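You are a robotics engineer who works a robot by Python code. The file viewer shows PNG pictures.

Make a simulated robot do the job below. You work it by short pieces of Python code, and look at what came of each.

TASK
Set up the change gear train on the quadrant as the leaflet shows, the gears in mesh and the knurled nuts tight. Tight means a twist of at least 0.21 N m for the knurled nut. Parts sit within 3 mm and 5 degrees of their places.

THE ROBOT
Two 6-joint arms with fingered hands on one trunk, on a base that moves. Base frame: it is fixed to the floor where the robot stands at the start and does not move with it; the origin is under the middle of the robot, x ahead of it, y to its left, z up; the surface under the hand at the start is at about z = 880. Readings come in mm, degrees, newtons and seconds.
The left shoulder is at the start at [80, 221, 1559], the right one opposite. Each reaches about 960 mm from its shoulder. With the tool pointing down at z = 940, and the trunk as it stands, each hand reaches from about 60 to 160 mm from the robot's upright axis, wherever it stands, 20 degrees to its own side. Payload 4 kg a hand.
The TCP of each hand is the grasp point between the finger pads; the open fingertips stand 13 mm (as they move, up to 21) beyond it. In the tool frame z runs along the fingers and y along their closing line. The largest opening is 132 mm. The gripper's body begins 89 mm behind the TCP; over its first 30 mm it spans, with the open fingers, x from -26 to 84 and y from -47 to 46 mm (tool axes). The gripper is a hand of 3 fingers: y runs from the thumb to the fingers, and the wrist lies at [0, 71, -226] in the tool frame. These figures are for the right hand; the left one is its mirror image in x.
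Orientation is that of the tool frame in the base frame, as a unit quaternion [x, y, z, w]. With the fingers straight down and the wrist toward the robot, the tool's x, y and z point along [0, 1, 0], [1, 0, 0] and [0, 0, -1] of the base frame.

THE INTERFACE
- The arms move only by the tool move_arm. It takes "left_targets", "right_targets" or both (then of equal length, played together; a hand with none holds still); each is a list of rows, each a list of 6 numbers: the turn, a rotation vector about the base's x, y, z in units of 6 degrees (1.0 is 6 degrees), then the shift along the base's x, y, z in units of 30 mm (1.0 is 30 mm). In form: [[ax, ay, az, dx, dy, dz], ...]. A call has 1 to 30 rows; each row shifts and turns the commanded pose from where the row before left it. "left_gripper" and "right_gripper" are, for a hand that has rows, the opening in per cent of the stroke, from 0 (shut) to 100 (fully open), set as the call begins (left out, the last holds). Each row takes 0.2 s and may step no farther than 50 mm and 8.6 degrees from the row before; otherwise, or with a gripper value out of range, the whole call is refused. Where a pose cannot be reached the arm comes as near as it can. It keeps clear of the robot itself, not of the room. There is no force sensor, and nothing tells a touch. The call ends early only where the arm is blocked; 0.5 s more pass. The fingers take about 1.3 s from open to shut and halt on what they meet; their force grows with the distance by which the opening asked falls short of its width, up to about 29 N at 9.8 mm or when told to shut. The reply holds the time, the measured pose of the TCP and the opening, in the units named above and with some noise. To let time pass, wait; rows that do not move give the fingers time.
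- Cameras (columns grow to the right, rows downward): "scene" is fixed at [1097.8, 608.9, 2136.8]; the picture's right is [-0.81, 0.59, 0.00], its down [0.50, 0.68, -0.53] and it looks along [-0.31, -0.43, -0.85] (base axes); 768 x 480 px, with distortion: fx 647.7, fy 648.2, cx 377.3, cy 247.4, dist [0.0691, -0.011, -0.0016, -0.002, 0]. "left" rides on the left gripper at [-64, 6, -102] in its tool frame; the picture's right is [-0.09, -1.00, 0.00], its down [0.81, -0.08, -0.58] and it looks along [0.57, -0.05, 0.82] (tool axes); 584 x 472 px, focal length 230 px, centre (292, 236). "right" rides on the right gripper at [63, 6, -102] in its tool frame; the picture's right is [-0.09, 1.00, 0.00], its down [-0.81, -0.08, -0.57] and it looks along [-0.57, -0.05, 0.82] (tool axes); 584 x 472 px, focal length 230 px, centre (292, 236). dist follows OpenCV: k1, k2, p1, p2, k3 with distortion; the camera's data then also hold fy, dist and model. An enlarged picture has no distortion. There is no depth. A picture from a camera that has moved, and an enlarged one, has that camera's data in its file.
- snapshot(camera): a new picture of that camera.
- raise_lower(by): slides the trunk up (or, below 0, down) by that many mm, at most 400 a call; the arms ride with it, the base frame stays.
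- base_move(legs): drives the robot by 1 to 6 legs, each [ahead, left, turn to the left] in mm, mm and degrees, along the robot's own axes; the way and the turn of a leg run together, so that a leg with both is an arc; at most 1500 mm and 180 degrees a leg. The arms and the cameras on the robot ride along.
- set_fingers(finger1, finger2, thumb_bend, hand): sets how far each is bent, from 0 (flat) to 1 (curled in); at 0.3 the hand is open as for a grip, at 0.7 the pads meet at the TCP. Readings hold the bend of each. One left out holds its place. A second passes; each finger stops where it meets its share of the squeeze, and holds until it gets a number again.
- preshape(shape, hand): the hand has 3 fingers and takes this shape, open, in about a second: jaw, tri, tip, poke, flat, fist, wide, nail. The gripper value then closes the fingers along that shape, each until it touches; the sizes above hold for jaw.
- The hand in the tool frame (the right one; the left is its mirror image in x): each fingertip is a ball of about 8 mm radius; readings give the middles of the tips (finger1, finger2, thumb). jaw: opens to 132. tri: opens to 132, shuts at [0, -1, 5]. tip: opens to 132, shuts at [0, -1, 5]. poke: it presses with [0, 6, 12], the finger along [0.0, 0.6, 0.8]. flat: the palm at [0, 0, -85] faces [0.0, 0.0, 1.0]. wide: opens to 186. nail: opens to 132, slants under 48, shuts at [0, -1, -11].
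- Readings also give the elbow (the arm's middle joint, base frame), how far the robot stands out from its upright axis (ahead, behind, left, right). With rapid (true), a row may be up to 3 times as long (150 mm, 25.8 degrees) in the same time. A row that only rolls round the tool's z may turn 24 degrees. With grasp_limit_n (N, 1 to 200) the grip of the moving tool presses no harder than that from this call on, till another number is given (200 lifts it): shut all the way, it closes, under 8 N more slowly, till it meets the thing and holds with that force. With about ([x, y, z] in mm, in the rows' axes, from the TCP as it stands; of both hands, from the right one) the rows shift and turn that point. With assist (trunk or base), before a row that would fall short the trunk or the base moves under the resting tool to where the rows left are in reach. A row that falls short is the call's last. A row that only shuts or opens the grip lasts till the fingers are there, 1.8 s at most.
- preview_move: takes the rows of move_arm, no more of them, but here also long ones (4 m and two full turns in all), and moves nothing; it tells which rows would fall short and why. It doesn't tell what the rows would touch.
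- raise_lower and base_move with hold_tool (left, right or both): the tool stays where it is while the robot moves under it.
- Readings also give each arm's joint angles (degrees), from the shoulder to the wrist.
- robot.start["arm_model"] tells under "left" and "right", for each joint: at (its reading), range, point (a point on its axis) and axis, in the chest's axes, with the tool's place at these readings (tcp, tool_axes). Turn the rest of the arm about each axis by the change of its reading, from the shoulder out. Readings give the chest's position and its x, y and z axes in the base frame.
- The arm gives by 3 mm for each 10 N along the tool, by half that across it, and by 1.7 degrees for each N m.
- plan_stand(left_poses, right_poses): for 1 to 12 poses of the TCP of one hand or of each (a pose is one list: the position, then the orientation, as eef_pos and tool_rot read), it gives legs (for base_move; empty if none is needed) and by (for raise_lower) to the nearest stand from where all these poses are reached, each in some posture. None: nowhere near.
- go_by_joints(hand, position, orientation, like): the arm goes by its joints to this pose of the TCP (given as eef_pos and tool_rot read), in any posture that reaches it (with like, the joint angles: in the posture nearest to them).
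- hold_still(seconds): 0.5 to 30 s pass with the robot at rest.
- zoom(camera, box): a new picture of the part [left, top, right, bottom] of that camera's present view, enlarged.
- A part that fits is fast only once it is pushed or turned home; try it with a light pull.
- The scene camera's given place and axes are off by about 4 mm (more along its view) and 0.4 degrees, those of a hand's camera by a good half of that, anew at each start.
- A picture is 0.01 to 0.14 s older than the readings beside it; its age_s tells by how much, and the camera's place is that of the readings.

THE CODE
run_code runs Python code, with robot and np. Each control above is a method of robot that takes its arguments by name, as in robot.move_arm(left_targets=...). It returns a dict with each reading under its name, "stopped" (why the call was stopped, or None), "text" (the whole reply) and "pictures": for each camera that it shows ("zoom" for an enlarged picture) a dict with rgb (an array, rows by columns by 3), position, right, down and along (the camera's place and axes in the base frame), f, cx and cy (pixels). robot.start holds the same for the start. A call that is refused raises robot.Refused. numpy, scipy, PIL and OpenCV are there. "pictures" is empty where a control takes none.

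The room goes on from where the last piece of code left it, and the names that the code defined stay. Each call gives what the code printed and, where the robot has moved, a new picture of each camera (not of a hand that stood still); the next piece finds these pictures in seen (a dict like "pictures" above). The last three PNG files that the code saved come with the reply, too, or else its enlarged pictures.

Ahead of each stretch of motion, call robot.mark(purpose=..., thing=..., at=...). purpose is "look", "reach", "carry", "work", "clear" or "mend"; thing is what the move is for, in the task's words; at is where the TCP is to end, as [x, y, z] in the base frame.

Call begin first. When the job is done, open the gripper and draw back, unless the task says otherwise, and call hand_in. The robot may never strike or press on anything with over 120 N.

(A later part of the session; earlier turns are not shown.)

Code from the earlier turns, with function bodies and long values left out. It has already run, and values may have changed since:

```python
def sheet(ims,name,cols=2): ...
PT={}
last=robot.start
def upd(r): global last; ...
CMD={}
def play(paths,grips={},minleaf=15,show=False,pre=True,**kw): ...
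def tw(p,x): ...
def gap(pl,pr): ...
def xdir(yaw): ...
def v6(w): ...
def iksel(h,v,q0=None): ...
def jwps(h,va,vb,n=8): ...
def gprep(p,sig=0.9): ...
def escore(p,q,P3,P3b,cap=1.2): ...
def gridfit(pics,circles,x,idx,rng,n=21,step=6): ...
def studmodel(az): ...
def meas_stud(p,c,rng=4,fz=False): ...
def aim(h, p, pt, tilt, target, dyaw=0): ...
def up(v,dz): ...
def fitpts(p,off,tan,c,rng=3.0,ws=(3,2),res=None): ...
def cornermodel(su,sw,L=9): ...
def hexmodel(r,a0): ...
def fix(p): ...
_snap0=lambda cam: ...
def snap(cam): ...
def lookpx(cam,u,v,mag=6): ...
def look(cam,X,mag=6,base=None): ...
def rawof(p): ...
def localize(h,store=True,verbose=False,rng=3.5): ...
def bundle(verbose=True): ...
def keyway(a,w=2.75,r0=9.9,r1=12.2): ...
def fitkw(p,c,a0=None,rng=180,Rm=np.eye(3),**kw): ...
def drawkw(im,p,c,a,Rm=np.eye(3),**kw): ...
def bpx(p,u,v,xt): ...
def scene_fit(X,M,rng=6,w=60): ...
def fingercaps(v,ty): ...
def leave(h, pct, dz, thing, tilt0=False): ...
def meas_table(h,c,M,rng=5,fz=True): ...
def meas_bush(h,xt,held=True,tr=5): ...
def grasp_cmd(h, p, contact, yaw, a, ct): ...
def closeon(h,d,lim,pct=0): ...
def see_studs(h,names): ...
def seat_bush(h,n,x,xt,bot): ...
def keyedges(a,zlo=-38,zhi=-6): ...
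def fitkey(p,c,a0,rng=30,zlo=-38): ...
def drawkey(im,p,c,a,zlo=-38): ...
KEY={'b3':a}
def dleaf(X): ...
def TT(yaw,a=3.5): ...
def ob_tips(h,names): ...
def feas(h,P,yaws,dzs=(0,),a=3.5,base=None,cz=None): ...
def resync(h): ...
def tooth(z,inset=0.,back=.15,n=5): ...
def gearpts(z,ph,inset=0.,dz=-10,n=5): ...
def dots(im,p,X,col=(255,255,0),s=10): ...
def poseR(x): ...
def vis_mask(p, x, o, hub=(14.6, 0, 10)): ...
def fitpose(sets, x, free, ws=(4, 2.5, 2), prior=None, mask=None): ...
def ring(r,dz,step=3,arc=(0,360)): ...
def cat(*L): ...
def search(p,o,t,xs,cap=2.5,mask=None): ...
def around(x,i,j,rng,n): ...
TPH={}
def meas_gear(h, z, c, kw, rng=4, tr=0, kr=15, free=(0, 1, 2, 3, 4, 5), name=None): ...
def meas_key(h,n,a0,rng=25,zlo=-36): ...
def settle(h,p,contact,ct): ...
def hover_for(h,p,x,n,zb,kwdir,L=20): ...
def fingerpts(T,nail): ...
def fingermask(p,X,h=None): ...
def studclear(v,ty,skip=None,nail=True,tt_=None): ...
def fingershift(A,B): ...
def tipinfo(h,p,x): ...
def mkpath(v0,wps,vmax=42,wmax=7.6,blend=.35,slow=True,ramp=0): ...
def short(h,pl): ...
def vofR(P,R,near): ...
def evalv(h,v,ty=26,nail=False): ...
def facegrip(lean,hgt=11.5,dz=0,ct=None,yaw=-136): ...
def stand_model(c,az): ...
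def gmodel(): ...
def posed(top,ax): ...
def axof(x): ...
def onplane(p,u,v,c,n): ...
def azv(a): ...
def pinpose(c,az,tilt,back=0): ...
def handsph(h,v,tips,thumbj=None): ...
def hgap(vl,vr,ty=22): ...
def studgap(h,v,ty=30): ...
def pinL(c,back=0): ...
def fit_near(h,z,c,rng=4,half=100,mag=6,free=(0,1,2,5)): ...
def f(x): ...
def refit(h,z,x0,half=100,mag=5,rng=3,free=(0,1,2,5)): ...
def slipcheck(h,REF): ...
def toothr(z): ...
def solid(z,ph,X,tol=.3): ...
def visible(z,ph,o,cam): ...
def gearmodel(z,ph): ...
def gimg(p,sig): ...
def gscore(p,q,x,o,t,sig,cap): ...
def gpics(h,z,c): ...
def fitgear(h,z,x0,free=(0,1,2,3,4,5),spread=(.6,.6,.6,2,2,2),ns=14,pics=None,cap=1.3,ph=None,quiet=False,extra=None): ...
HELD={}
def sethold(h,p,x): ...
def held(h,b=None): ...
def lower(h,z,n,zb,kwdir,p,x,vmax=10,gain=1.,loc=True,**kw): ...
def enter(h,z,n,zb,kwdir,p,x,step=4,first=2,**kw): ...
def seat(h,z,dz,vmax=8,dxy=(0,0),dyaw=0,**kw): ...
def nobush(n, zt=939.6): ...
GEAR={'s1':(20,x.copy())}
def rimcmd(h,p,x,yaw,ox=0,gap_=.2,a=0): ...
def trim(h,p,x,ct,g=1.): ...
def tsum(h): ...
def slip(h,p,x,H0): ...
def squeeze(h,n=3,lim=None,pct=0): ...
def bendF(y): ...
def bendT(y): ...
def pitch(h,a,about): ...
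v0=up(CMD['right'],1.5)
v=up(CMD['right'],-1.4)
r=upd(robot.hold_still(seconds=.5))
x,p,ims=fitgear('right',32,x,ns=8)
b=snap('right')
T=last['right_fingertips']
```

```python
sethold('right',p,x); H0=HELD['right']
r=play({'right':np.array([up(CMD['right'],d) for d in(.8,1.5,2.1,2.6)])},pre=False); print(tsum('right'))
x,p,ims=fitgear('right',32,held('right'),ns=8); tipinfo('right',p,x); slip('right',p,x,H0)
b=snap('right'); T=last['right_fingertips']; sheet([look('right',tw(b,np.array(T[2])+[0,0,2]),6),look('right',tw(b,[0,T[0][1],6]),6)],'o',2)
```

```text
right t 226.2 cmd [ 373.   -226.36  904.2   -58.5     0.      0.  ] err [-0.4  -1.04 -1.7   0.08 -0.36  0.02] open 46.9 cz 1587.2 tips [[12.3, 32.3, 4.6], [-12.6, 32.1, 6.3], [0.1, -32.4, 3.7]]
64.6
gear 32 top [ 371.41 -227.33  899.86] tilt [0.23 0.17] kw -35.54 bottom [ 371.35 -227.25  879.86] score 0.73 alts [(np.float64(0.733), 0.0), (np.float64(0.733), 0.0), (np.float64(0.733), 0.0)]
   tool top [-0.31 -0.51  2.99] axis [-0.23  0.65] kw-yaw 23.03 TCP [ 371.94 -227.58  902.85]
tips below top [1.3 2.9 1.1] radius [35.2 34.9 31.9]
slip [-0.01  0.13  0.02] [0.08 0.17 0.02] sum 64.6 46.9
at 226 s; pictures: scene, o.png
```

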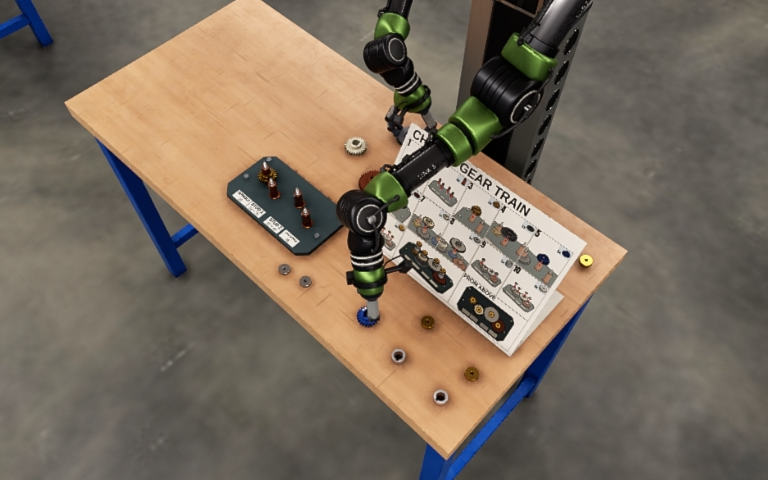

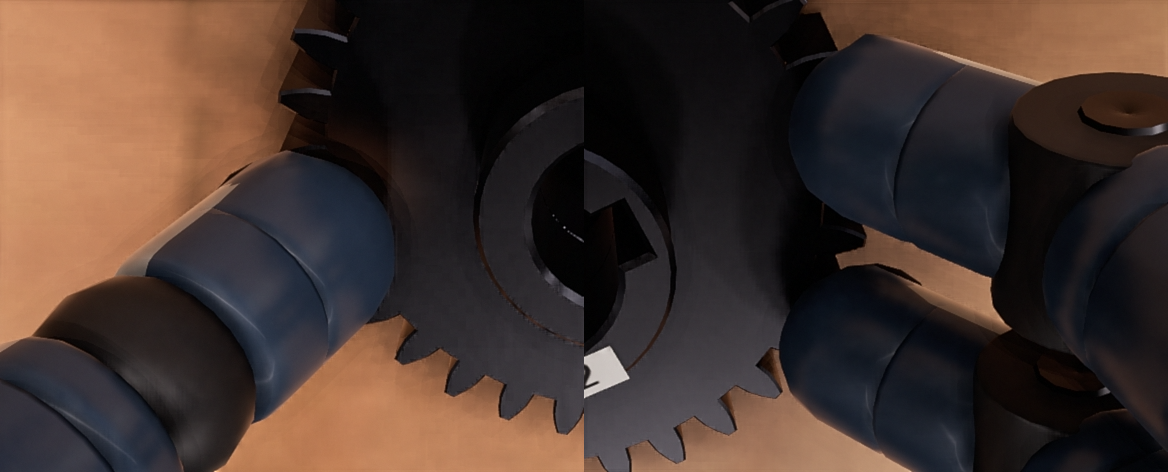

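```python
r=play({'right':np.array([up(CMD['right'],d) for d in(.7,1.4,2.2,3.2,4.4,5.7,7)])},pre=False); print(tsum('right'))
x,p,ims=fitgear('right',32,held('right'),ns=12,spread=(1,1,2,2,2,1)); tipinfo('right',p,x); slip('right',p,x,H0)
sheet(ims,'o',2)
```

```text
right t 228.2 cmd [ 373.   -226.36  911.2   -58.5     0.      0.  ] err [-0.8  -0.24 -1.1  -0.18 -0.14  0.08] open 46.5 cz 1587.3 tips [[11.9, 33.1, 6.0], [-12.6, 32.1, 6.3], [0.1, -32.4, 3.7]]
65.0
gear 32 top [ 370.99 -225.16  907.76] tilt [0.59 0.19] kw -35.54 bottom [ 370.92 -224.95  887.76] score 0.75 alts [(np.float64(0.749), 0.0), (np.float64(0.749), 0.0), (np.float64(0.749), 0.0)]
   tool top [-0.31 -0.35  2.95] axis [-0.43  0.7 ] kw-yaw 23.03 TCP [ 371.44 -225.29  910.7 ]
tips below top [2.7 2.9 1.2] radius [35.6 34.7 32. ]
slip [-0.01  0.28 -0.02] [0.13 0.36 0.01] sum 65.0 46.5
at 228 s; pictures: scene, right, o.png
```

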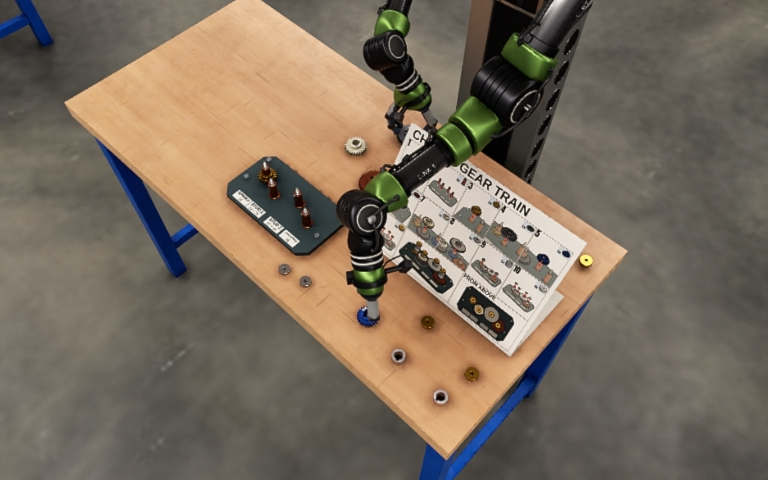

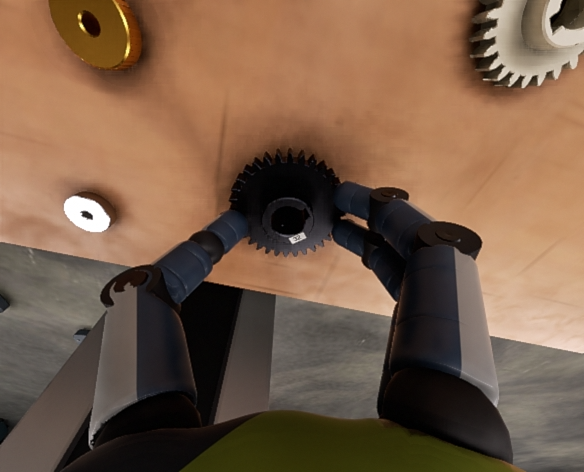

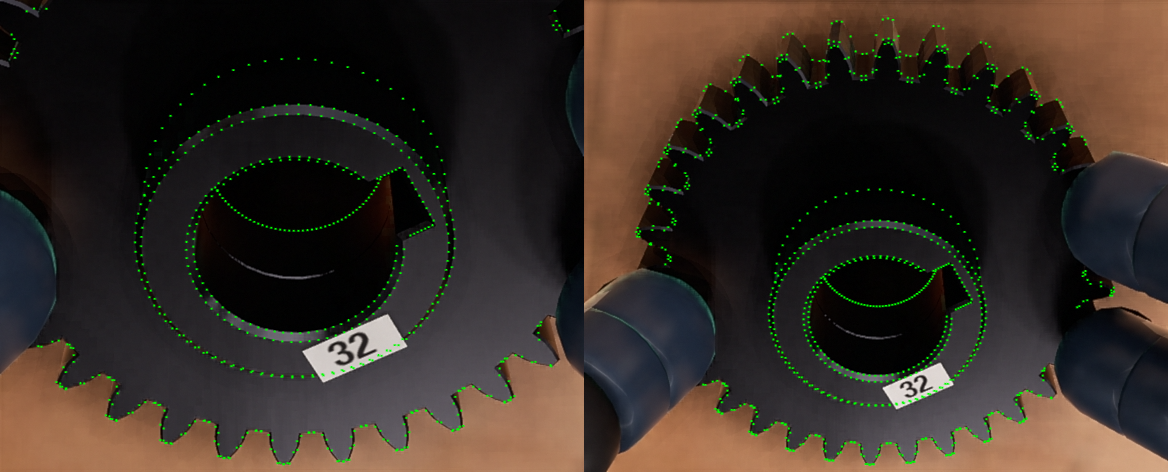

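```python
sethold('right',p,x); H0=HELD['right']
vh=hover_for('right',p,x,'s2',964,KEY['s2']); print(vh)
v1=np.array([432,-226,919,-78,0,0.])
robot.mark(purpose='carry',thing='32-tooth gear',at=[float(a) for a in vh[:3]])
r=play({'right':mkpath(CMD['right'],[v1],vmax=22,wmax=7,ramp=1)},pre=False)
x,p,ims=fitgear('right',32,held('right'),ns=8); slip('right',p,x,H0)
sheet(ims,'o',2)
```

```text
[ 745.22 -270.44  987.44 -156.96   -0.1     0.61]
right t 229.5 cmd [ 432. -226.  919.  -78.    0.    0.] err [-3.5   0.9  -2.3   0.06 -0.01  0.11] open 46.5 cz 1587.3 tips [[11.9, 33.1, 6.0], [-12.6, 32.1, 6.3], [0.1, -32.4, 3.7]]
gear 32 top [ 427.92 -224.62  914.76] tilt [ 0.94 -0.35] kw -54.99 bottom [ 428.04 -224.29  894.76] score 0.76 alts [(np.float64(0.764), 0.0), (np.float64(0.764), 0.0), (np.float64(0.764), 0.0)]
   tool top [-0.34 -0.3   3.03] axis [-0.71  0.82] kw-yaw 23.00 TCP [ 428.32 -224.84  917.79]
slip [-0.03  0.06  0.09] [0.11 0.29 0.04] sum 65.0 46.5
at 230 s; pictures: scene, right, o.png
```

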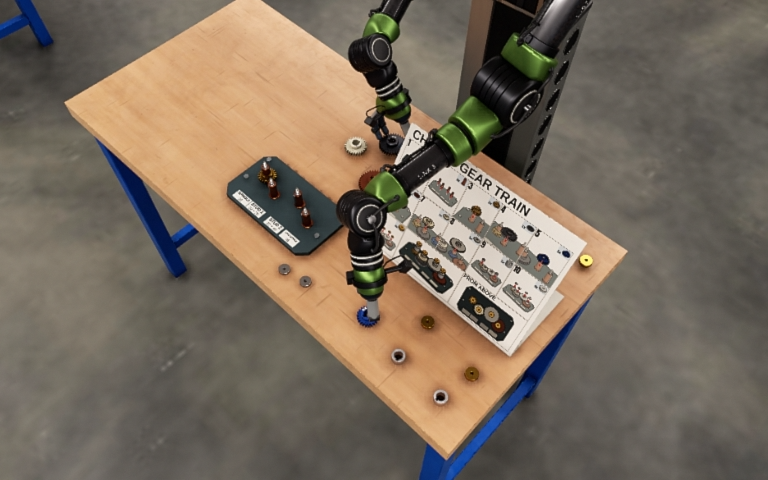

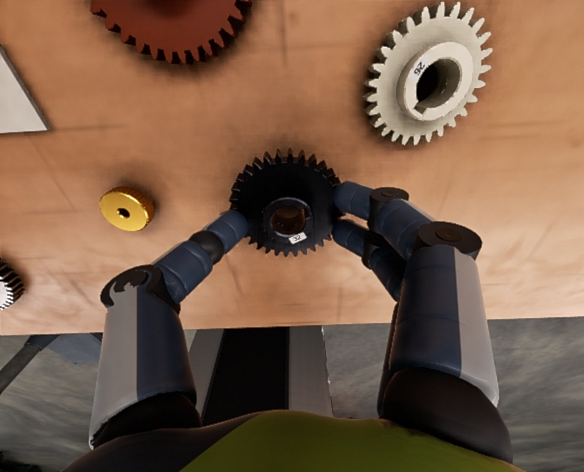

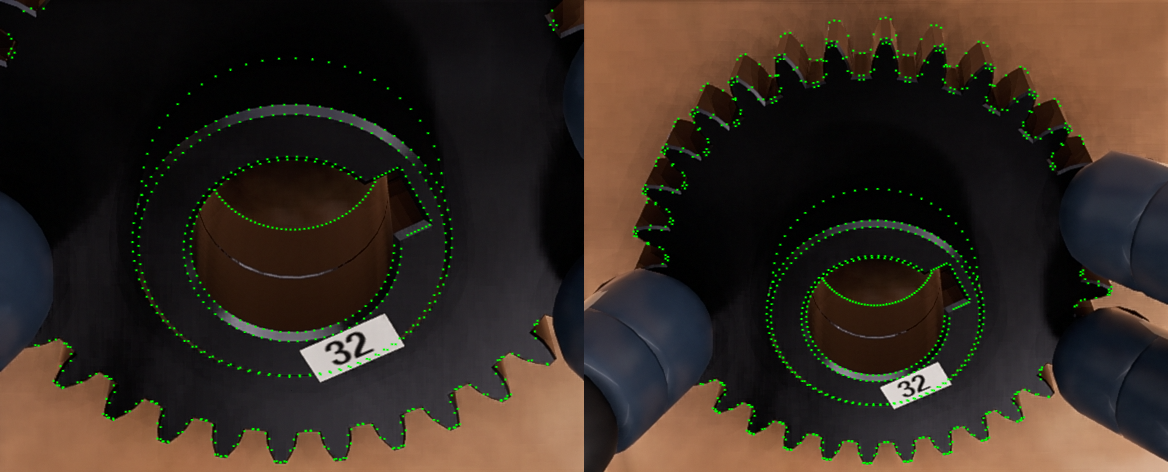

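```python
v2=np.array([612,-262,945,-138,0,0.])
pl=mkpath(CMD['right'],[[515,-226,928,-106,0,0],v2],vmax=24,wmax=7,ramp=2); short('right',pl)
r=play({'right':pl})
x,p,ims=fitgear('right',32,held('right'),ns=8); slip('right',p,x,H0)
sheet(ims,'o',2)
```

```text
11 rows; min margin 28 min leaf 71 gap 237
right t 232.2 cmd [ 612. -262.  945. -138.    0.    0.] err [-2.4  -0.2  -2.8   0.35  0.09  0.21] open 46.5 cz 1586.4 tips [[11.9, 33.1, 6.0], [-12.6, 32.1, 6.3], [0.1, -32.4, 3.7]]
gear 32 top [ 608.14 -260.37  939.93] tilt [-0.05 -0.82] kw -114.86 bottom [ 608.42 -260.39  919.93] score 0.84 alts [(np.float64(0.844), 0.0), (np.float64(0.844), 0.0), (np.float64(0.844), 0.0)]
   tool top [-0.39 -0.31  3.17] axis [-0.77  0.7 ] kw-yaw 22.95 TCP [ 608.18 -260.87  943.09]
slip [-0.08  0.04  0.22] [-0.    0.34  0.09] sum 65.0 46.5
at 232 s; pictures: scene, right, o.png
```

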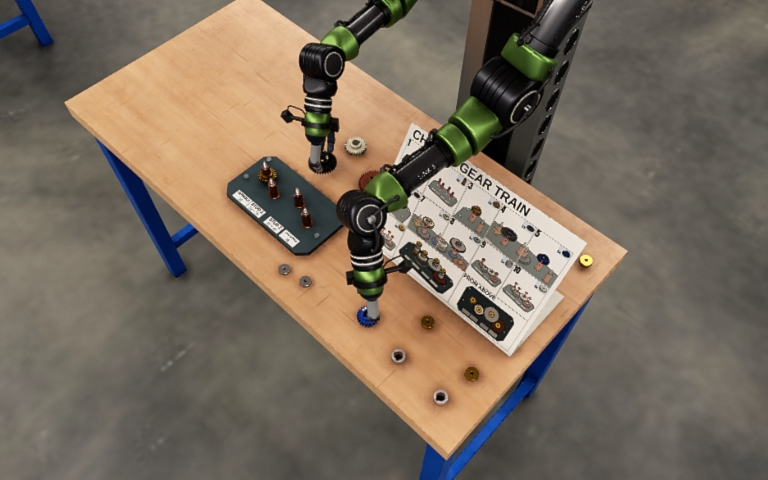

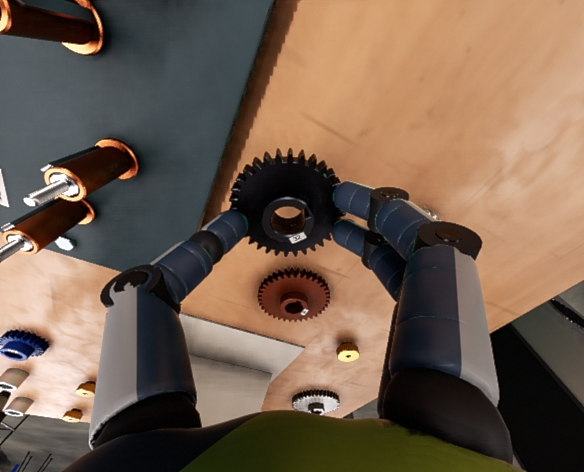

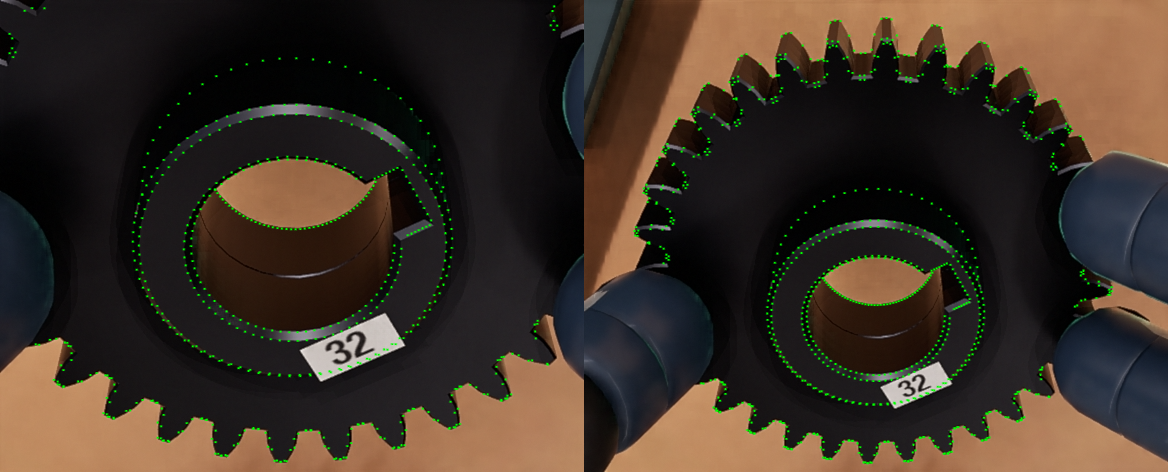

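```python
sethold('right',p,x)
vh=hover_for('right',p,x,'s2',964,KEY['s2']); vh[:3]-=[1.5,-.5,0]; print(vh)
pl=mkpath(CMD['right'],[[655,-265,vh[2]+3,-147,0,0],vh],vmax=22,wmax=6,ramp=2); short('right',pl)
r=play({'right':pl}); localize('right')
x,p,ims=fitgear('right',32,held('right'),ns=6); slip('right',p,x,H0); print('offset',x[:3]+poseR(x)@[0,0,-20]-PT['s2'])
sheet(ims,'o',2)
```

```text
[ 746.06 -270.08  989.07 -157.14    0.31    0.76]
9 rows; min margin 6 min leaf 154 gap 222
right t 234.7 cmd [ 746.06 -270.08  989.07 -157.14    0.31    0.76] err [-1.06  0.88 -4.17  0.3  -0.22  0.01] open 46.5 cz 1585.7 tips [[11.9, 33.1, 6.0], [-12.6, 32.1, 6.3], [0.1, -32.4, 3.7]]
localize right n 6 dv [ 0.12 -1.28 -1.21  0.06  0.04 -0.04] px {'l0a': 0.5, 'l1b': 0.1, 'l2b': 0.3, 'l4a': 0.2, 'l4b': 0.4, 'bolt3': 0.3}
gear 32 top [ 746.52 -270.11  983.03] tilt [-0.06 -0.21] kw -133.87 bottom [ 746.59 -270.13  963.03] score 0.78 alts [(np.float64(0.785), 0.0), (np.float64(0.785), 0.0), (np.float64(0.784), 0.0)]
   tool top [-0.31 -0.29  3.21] axis [-0.63  0.78] kw-yaw 22.97 TCP [ 746.41 -270.52  986.24]
slip [-0.    0.06  0.26] [0.07 0.2  0.06] sum 65.0 46.5
offset [ 2.77 -1.19  5.86]
at 235 s; pictures: scene, right, o.png
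```

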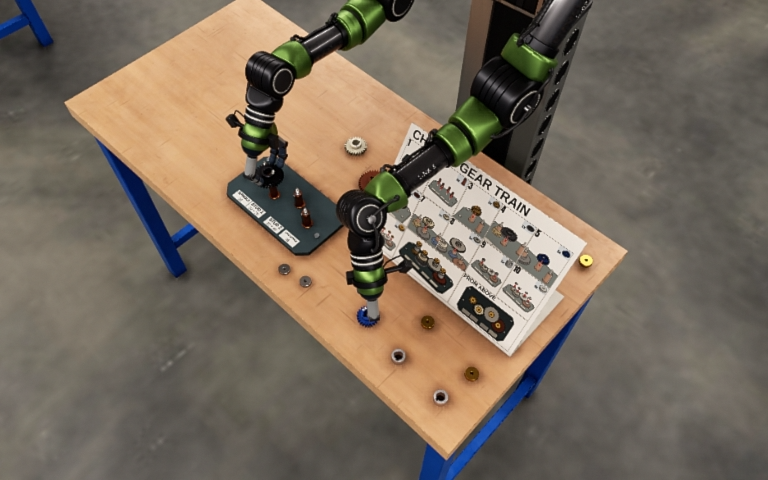

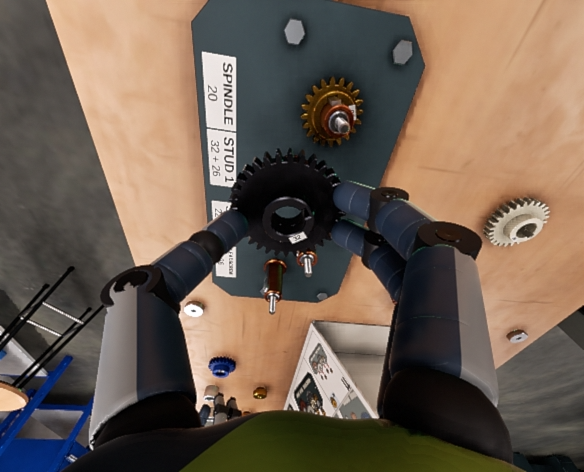

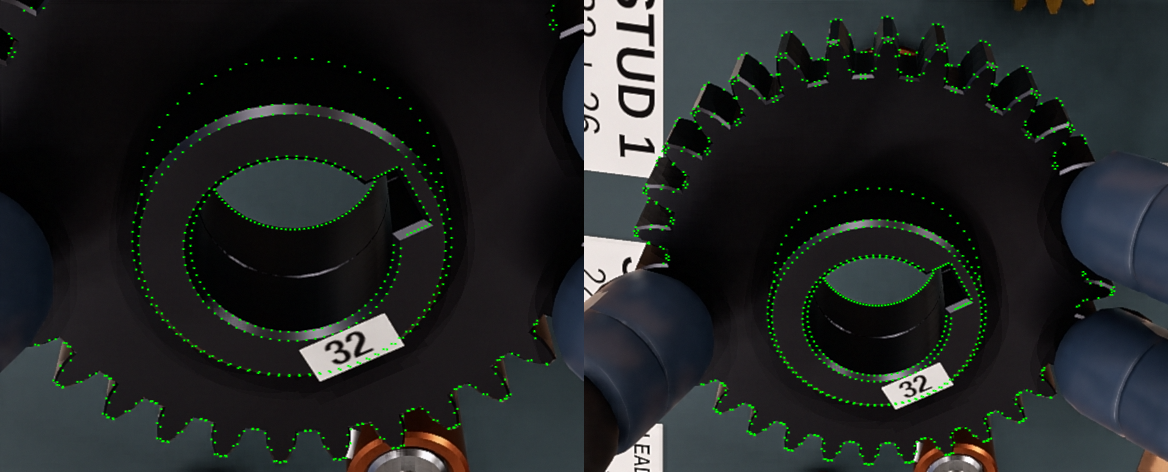

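```python
y,pp,im=fitgear('right',20,np.r_[PT['s1'][:2],918.6,0,0,-60.6],free=(0,1,2,5),ns=6,spread=(.3,.3,.3,0,0,3),extra=nobush('s1')); GEAR['s1']=(20,y.copy())
sethold('right',p,x)
x,p,ims=lower('right',32,'s2',942.5,KEY['s2'],p,x,vmax=8); sheet(ims+im[:1],'o',3)
```

```text
gear 20 top [ 729.81 -319.78  918.78] tilt [0. 0.] kw -60.93 bottom [ 729.81 -319.78  898.78] score 0.82 alts [(np.float64(0.815), 0.0), (np.float64(0.815), 0.0), (np.float64(0.815), 0.0)]
   tool top [39.33 33.92 67.48] axis [-0.49  0.6 ] kw-yaw 95.91 TCP [ 746.41 -270.52  986.24]
right t 235.8 cmd [ 743.38 -268.91  968.54 -157.27    0.37    0.97] err [-1.88  0.01 -2.24 -0.05 -0.12 -0.17] open 46.5 cz 1585.7 tips [[11.9, 33.1, 6.0], [-12.6, 32.1, 6.3], [0.1, -32.4, 3.7]]
localize right n 7 dv [-1.12 -2.51 -1.09  0.03 -0.07  0.03] px {'l0a': 0.2, 'l1a': 0.1, 'l1b': 0.1, 'l2b': 0.1, 'l4c': 0.2, 'l4a': 0.1, 'l4b': 0.1}
gear 32 top [ 742.88 -269.99  963.99] tilt [ 0.14 -0.1 ] kw -134.34 bottom [ 742.91 -269.94  943.99] score 0.76 alts [(np.float64(0.759), 0.0), (np.float64(0.758), 0.0), (np.float64(0.758), 0.0)]
   tool top [-0.36 -0.3   3.37] axis [-0.45  0.83] kw-yaw 22.97 TCP [ 742.79 -270.44  967.36]
offset bottom [-0.91 -0.99] top [-0.95 -1.04] z 944.0
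at 236 s; pictures: scene, right, o.png
```

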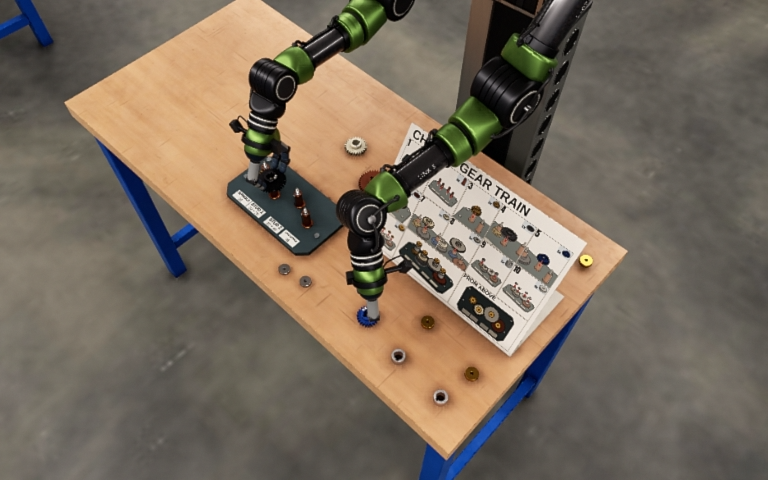

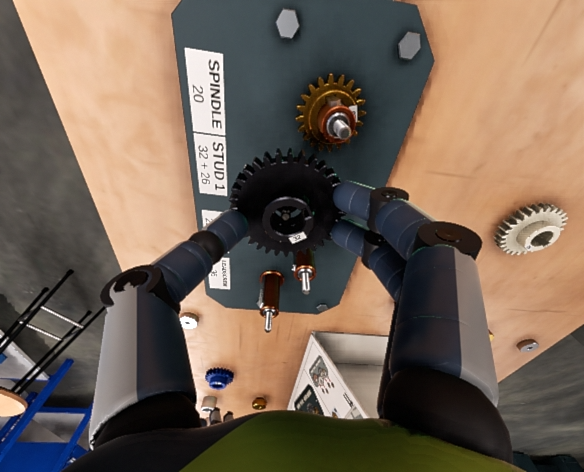

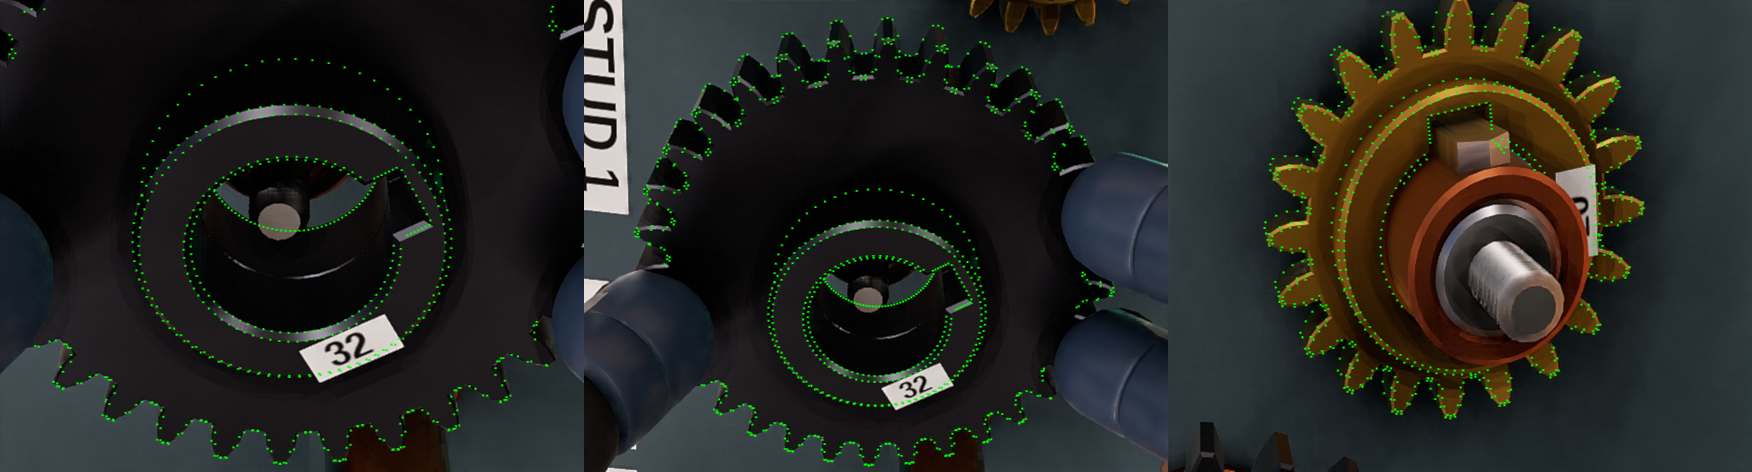

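```python
sethold('right',p,x)
x,p,ims=lower('right',32,'s2',941,KEY['s2'],p,x,vmax=8,extra=nobush('s2'))
```

```text
right t 236.8 cmd [ 744.34 -267.87  965.56 -156.93    0.22    1.07] err [ 0.06 -0.03 -1.76  0.09 -0.07 -0.21] open 46.5 cz 1585.7 tips [[11.9, 33.1, 6.0], [-12.6, 32.1, 6.3], [0.1, -32.4, 3.7]]
localize right n 7 dv [-0.75 -1.79 -1.2   0.08 -0.01 -0.02] px {'l0a': 0.3, 'l1a': 0.1, 'l1b': 0.1, 'l2b': 0.2, 'l4c': 0.2, 'l4a': 0.2, 'l4b': 0.2}
gear 32 top [ 744.59 -269.3   961.26] tilt [0.03 0.02] kw -133.83 bottom [ 744.58 -269.29  941.26] score 0.77 alts [(np.float64(0.767), 0.0), (np.float64(0.767), 0.0), (np.float64(0.767), 0.0)]
   tool top [-0.31 -0.31  3.19] axis [-0.58  0.69] kw-yaw 22.98 TCP [ 744.48 -269.72  964.45]
offset bottom [ 0.76 -0.34] top [ 0.76 -0.35] z 941.3
at 237 s; pictures: scene, 1170_zoom.png, 1173_zoom.png, 1174_zoom.png
```

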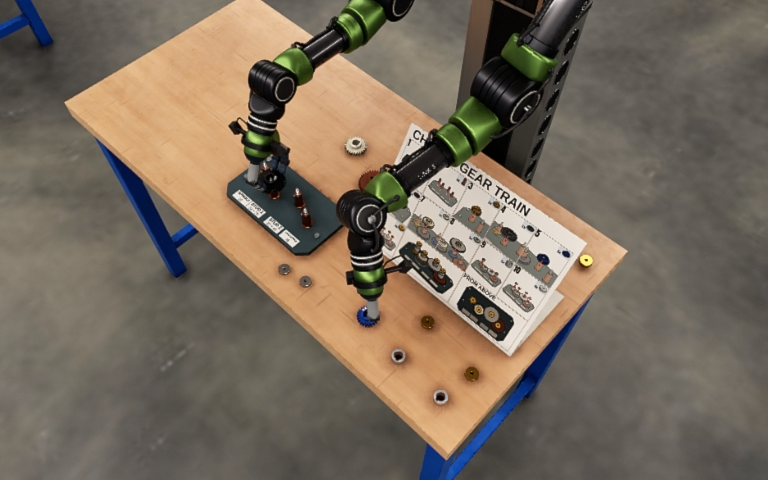

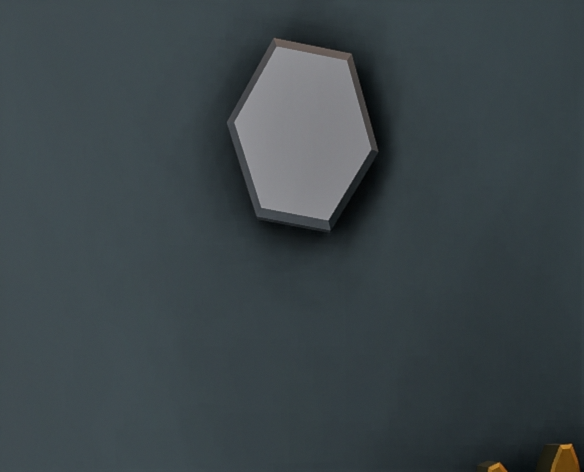

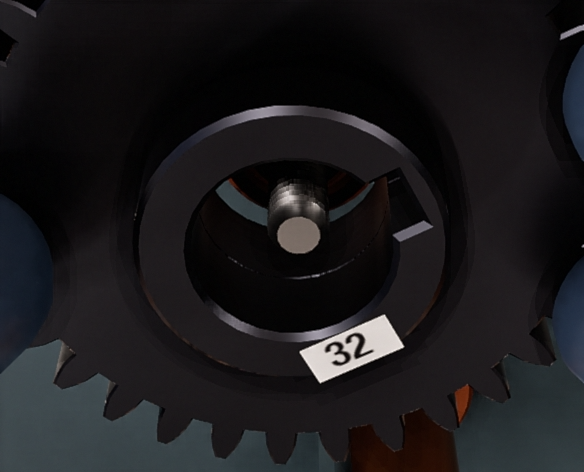

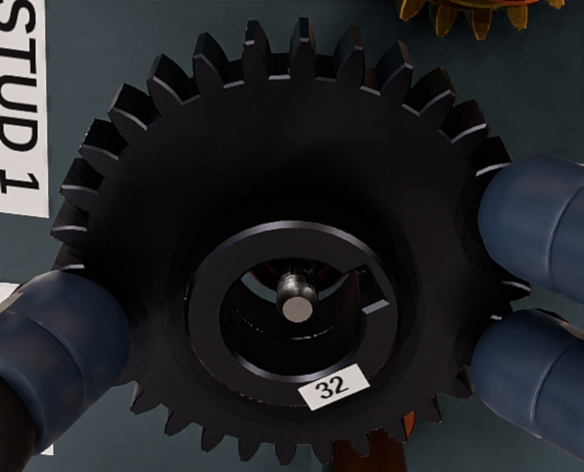

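```python
sethold('right',p,x)
x,p,ims=seat('right',32,-11,vmax=3.5,dxy=(-.4,.1),extra=nobush('s2')); slip('right',p,x,H0); print(x[:2]-PT['s2'][:2]); sheet(ims,'o',2)
```

```text
right t 238.2 cmd [ 743.94 -267.77  954.56 -156.93    0.22    1.07] err [-0.14  0.37 -0.36  0.18 -0.   -0.12] open 46.5 cz 1585.7 tips [[11.9, 33.1, 6.0], [-12.6, 32.1, 6.3], [0.1, -32.4, 3.7]]
localize right n 7 dv [-1.85 -2.68 -0.65  0.07 -0.02 -0.01] px {'l0a': 0.3, 'l1a': 0.2, 'l1b': 0.1, 'l2b': 0.2, 'l4c': 0.2, 'l4a': 0.3, 'l4b': 0.3}
gear 32 top [ 743.37 -268.44  951.12] tilt [ 0.   -0.04] kw -133.87 bottom [ 743.38 -268.44  931.12] score 0.76 alts [(np.float64(0.757), 0.0), (np.float64(0.757), 0.0), (np.float64(0.757), 0.0)]
   tool top [-0.34 -0.29  3.22] axis [-0.59  0.67] kw-yaw 22.93 TCP [ 743.28 -268.88  954.34]
slip [-0.03  0.06  0.27] [-0.03  0.16  0.1 ] sum 65.0 46.5
[-0.46  0.5 ]
at 238 s; pictures: scene, right, o.png
```

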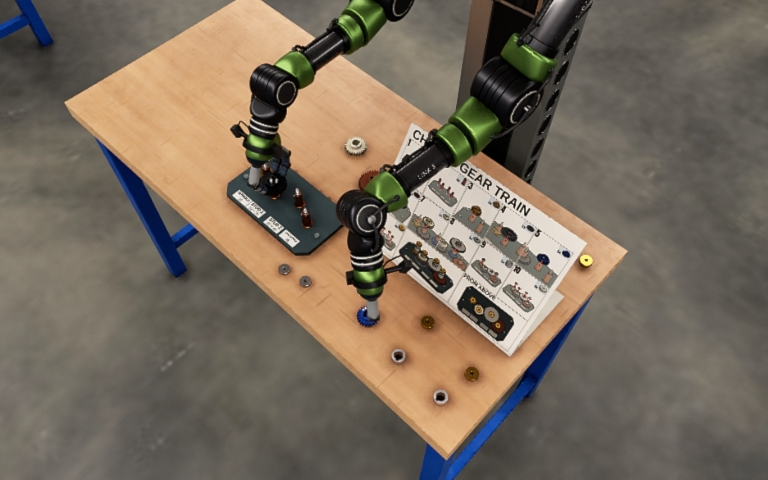

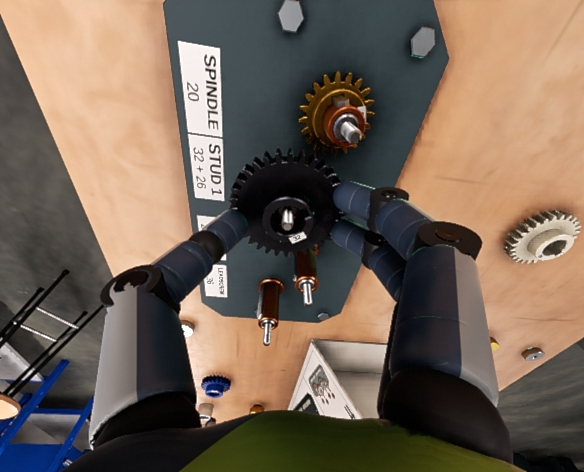

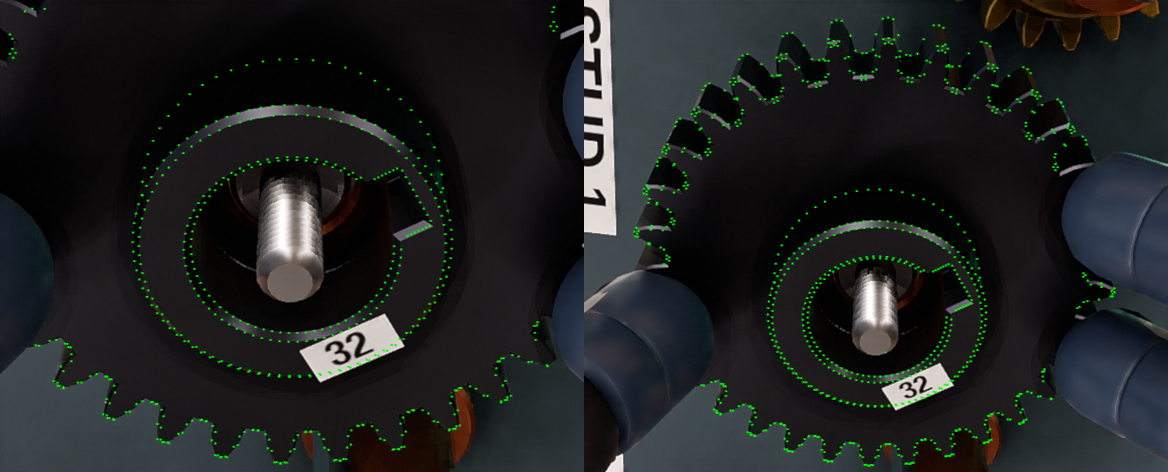

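```python
def meshturn(zA,xA,zB,xB,cA=None,cB=None):
    cA=xA[:2] if cA is None else cA; cB=xB[:2] if cB is None else cB; d=cB-cA; a=np.degrees(np.arctan2(d[1],d[0])); pA,pB=360/zA,360/zB
    u=((xA[5]+TPH[zA]-a)/pA+.5)%1-.5; want=a+180-u*pB+pB/2; e=(want-(xB[5]+TPH[zB])+pB/2)%pB-pB/2
    print('centre distance %.2f line %.2f turn %.2f (pitch %.2f)'%(np.linalg.norm(d),a,e,pB)); return e
def turnabout(h,p,x,dyaw,dz,dxy=(0,0)):
    return aim(h,p,x[:3],(0,0),x[:3]+np.r_[dxy,dz],dyaw)
sethold('right',p,x); e=meshturn(20,GEAR['s1'][1],32,x,PT['s1'][:2],PT['s2'][:2])
v=turnabout('right',p,x,e,911-931.1,(.2,-.3)); print(v); pl=mkpath(CMD['right'],[v],vmax=6); short('right',pl)
r=play({'right':pl}); localize('right')
x,p,ims=fitgear('right',32,held('right'),ns=6,extra=nobush('s2')); slip('right',p,x,H0)
y,pp,im=fitgear('right',20,GEAR['s1'][1],free=(0,1,2,5),ns=4,spread=(.3,.3,.3,0,0,2),extra=nobush('s1')); e=meshturn(20,y,32,x)
M=(x[:3]*20+y[:3]*32)/52; M[2]=909; sheet([ims[1],look('right',M,6)],'o',2)
```

```text
centre distance 52.27 line 74.83 turn -2.95 (pitch 11.25)
[ 744.12 -268.06  934.46 -159.87    0.28    1.06]
5 rows; min margin 4 min leaf 199 gap 225
right t 239.5 cmd [ 744.12 -268.06  934.46 -159.87    0.28    1.06] err [-1.22  0.66  0.14  0.4  -0.04 -0.11] open 46.5 cz 1586.6 tips [[11.9, 33.1, 6.0], [-12.6, 32.1, 6.3], [0.1, -32.4, 3.7]]
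localize right n 8 dv [ 0.32 -1.53 -2.38  0.01 -0.02  0.04] px {'l0a': 0.2, 'l1a': 0.1, 'l1b': 0.0, 'l2c': 0.2, 'l4c': 0.1, 'l4d': 0.3, 'l4a': 0.1, 'l4b': 0.2}
gear 32 top [ 743.4  -268.67  932.61] tilt [-0.27  0.18] kw -136.69 bottom [ 743.34 -268.77  912.61] score 0.67 alts [(np.float64(0.675), 0.0), (np.float64(0.675), 0.0), (np.float64(0.675), 0.0)]
   tool top [-0.28 -0.37  3.1 ] axis [-0.76  0.67] kw-yaw 22.90 TCP [ 743.21 -269.08  935.71]
slip [ 0.02 -0.02  0.15] [-0.03  0.33  0.14] sum 65.0 46.5
gear 20 top [ 729.8  -319.81  918.86] tilt [0. 0.] kw -60.95 bottom [ 729.8  -319.81  898.86] score 0.81 alts [(np.float64(0.805), 0.0), (np.float64(0.805), 0.0), (np.float64(0.805), 0.0)]
   tool top [43.03 29.99 16.92] axis [-0.57  0.94] kw-yaw 98.64 TCP [ 743.21 -269.08  935.71]
centre distance 52.92 line 75.10 turn 0.32 (pitch 11.25)
at 240 s; pictures: scene, right, o.png
```

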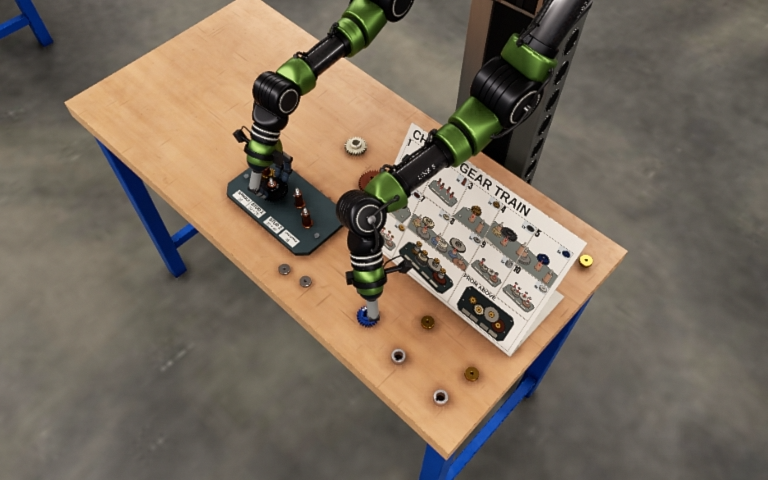

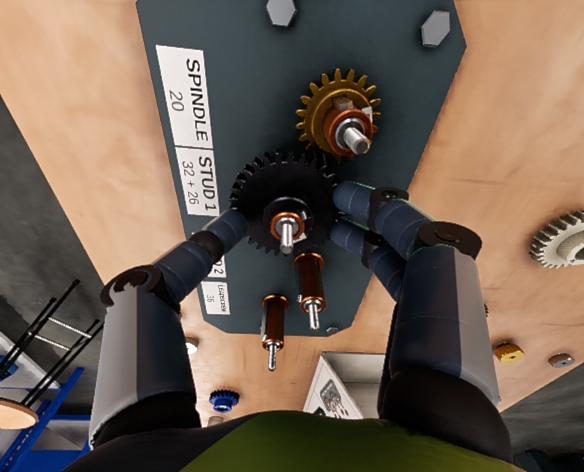

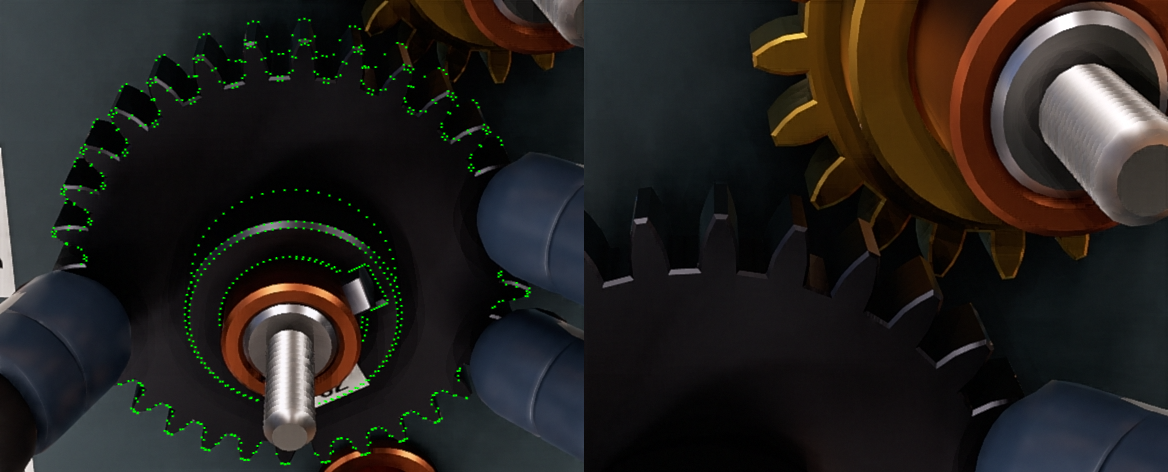

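```python
sethold('right',p,x)
x,p,ims=seat('right',32,-14.8,vmax=4,dyaw=.2,extra=nobush('s2')); slip('right',p,x,H0)
y,pp,im=fitgear('right',20,GEAR['s1'][1],free=(0,1,2,5),ns=4,spread=(.3,.3,.3,0,0,2),extra=nobush('s1')); e=meshturn(20,y,32,x)
sheet([ims[1],look('right',M,6)],'o',2)
```

```text
right t 240.9 cmd [ 744.12 -268.06  919.66 -159.67    0.28    1.06] err [-0.02 -0.54  2.14  0.13 -0.04 -0.11] open 46.8 cz 1585.9 tips [[11.9, 33.1, 6.0], [-12.6, 32.1, 6.3], [0.1, -32.4, 3.7]]
localize right n 6 dv [-0.71 -1.4  -1.99  0.04  0.02 -0.05] px {'l0a': 0.3, 'l1b': 0.3, 'l2c': 0.1, 'l4c': 0.1, 'l4d': 0.4, 'bolt': 0.4}
gear 32 top [ 743.33 -268.91  918.19] tilt [ 0.17 -0.1 ] kw -136.67 bottom [ 743.37 -268.85  898.19] score 0.65 alts [(np.float64(0.65), 0.0), (np.float64(0.65), 0.0), (np.float64(0.65), 0.0)]
   tool top [-0.33 -0.31  3.31] axis [-0.57  0.88] kw-yaw 22.94 TCP [ 743.21 -269.35  921.5 ]
slip [-0.02  0.05  0.36] [0.18 0.14 0.1 ] sum 65.0 46.8
gear 20 top [ 729.83 -319.88  918.37] tilt [0. 0.] kw -60.90 bottom [ 729.83 -319.88  898.37] score 0.79 alts [(np.float64(0.788), 0.0), (np.float64(0.788), 0.0), (np.float64(0.788), 0.0)]
   tool top [42.74 30.11  3.  ] axis [-0.69  0.72] kw-yaw 98.70 TCP [ 743.21 -269.35  921.5 ]
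centre distance 52.73 line 75.17 turn 0.39 (pitch 11.25)
at 241 s; pictures: scene, right, o.png
```

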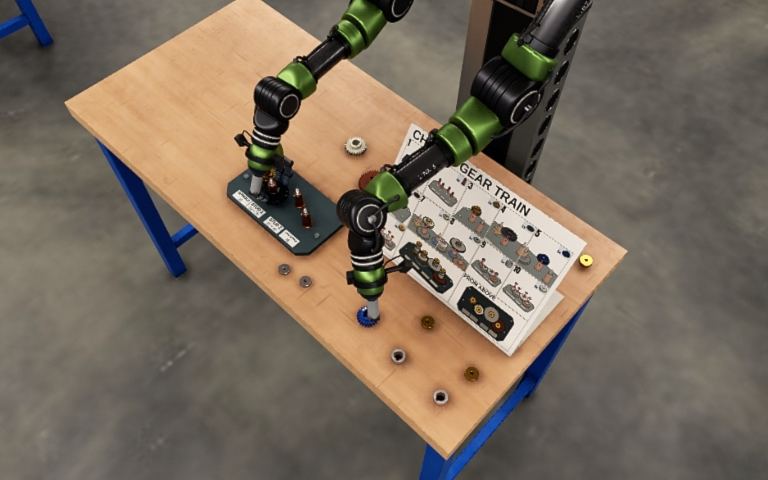

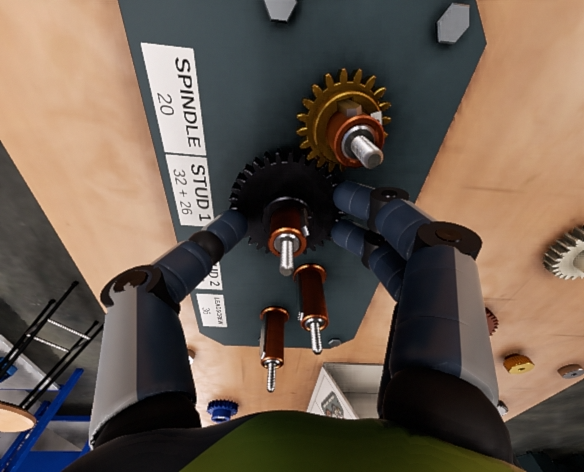

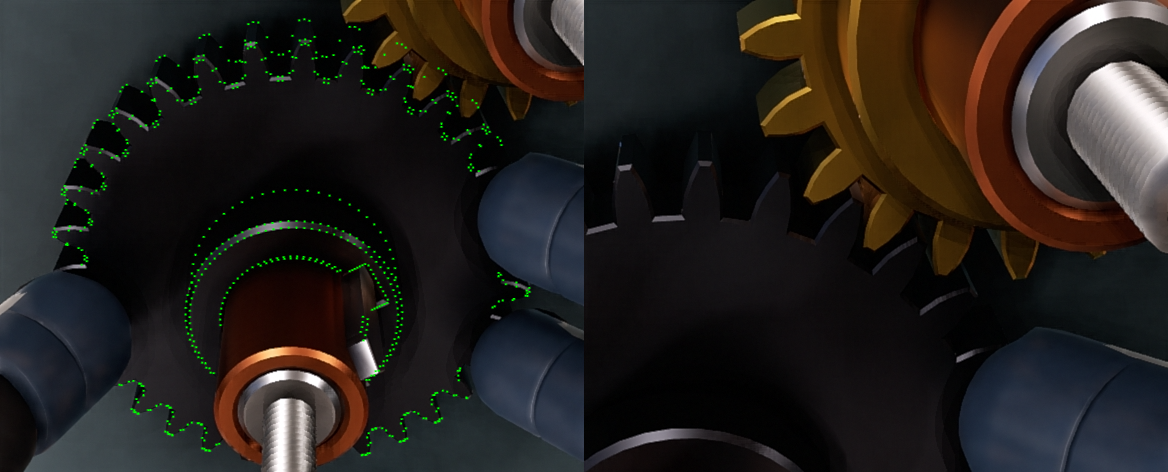

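```python
GEAR['s1']=(20,y.copy()); GEAR['s2']=(32,x.copy()); KEY['s2']=x[5]
xl,pl_,ims=meas_gear('left',22,[748.8,112.7,900],0,rng=6,kr=20,free=(0,1,2,5)); print(TPH)
xl,pl_,ims=fitgear('left',22,xl,free=(0,1,2,5),ns=6)
feas('left',[*PT['s3'][:2],921],[-120,-125,-130,-135,-140,-145,-150,-155,-160],dzs=(-2,10,20,34,45,70),a=0)
feas('left',[*xl[:2],903],[-110,-115,-120,-125,-130],dzs=(0,30,80),a=0)
for vr in([530,-163,940,-112,0,0],[560,-230,960,-112,0,0],[580,-330,975,-120,0,0],[600,-380,985,-130,0,0]):
    print(vr,[gap([np.r_[PT['s3'][:2],z,yw,0,0]],[np.array(vr,float)]) for z,yw in((990,-130),(921,-150))])
sheet(ims,'o',2)
```

```text
gear 22 top [750.64 112.41 898.28] tilt [0. 0.] keyway 0.50 (seen 0.50 q3.8) tooth-phase 8.63/8.63 bottom [750.64 112.41 878.28] 199/0.25 236/0.24 tool [ 2.97 -3.13 52.65] TCP [747.73 113.62 951.02]
{20: 11.1, 36: np.float64(0.10529476003320326), 32: np.float64(2.6771363118725944), 22: np.float64(8.626942872363022)}
gear 22 top [750.44 112.49 898.84] tilt [0. 0.] kw 0.52 bottom [750.44 112.49 878.84] score 0.85 alts [(np.float64(0.851), 0.0), (np.float64(0.851), 0.0), (np.float64(0.851), 0.0)]
   tool top [ 2.76 -3.09 52.09] axis [0.19 3.24] kw-yaw 115.92 TCP [747.73 113.62 951.02]
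z-2  -120:-- -125:-- -130:-- -135:-- -140:-- -145:m21/l69 -150:m26/l58 -155:m31/l50 -160:m34/l44
z+10  -120:-- -125:-- -130:-- -135:m16/l88 -140:m24/l72 -145:m29/l62 -150:m33/l55 -155:m36/l49 -160:m39/l44
z+20  -120:-- -125:-- -130:m18/l91 -135:m26/l77 -140:m30/l68 -145:m34/l60 -150:m37/l54 -155:m40/l49 -160:m42/l44
z+34  -120:-- -125:m23/l91 -130:m29/l80 -135:m33/l72 -140:m37/l66 -145:m40/l60 -150:m42/l54 -155:m45/l50 -160:m47/l46
z+45  -120:m24/l96 -125:m30/l85 -130:m34/l77 -135:m38/l70 -140:m41/l65 -145:m43/l60 -150:m46/l56 -155:m48/l51 -160:m50/l48
z+70  -120:m31/l88 -125:m33/l81 -130:m36/l76 -135:m38/l71 -140:m40/l67 -145:m43/l63 -150:m46/l60 -155:m48/l57 -160:m51/l54
z+0  -110:m24/l52 -115:m29/l41 -120:m33/l32 -125:m36/l25 -130:m38/l20
z+30  -110:m40/l38 -115:m42/l32 -120:m45/l27 -125:m47/l22 -130:m49/l19
z+80  -110:m40/l37 -115:m43/l34 -120:m46/l32 -125:m49/l30 -130:m50/l27
[530, -163, 940, -112, 0, 0] [[-10], [-37]]
[560, -230, 960, -112, 0, 0] [[-9], [-20]]
[580, -330, 975, -120, 0, 0] [[41], [4]]
[600, -380, 985, -130, 0, 0] [[54], [32]]
at 241 s; pictures: o.png
```

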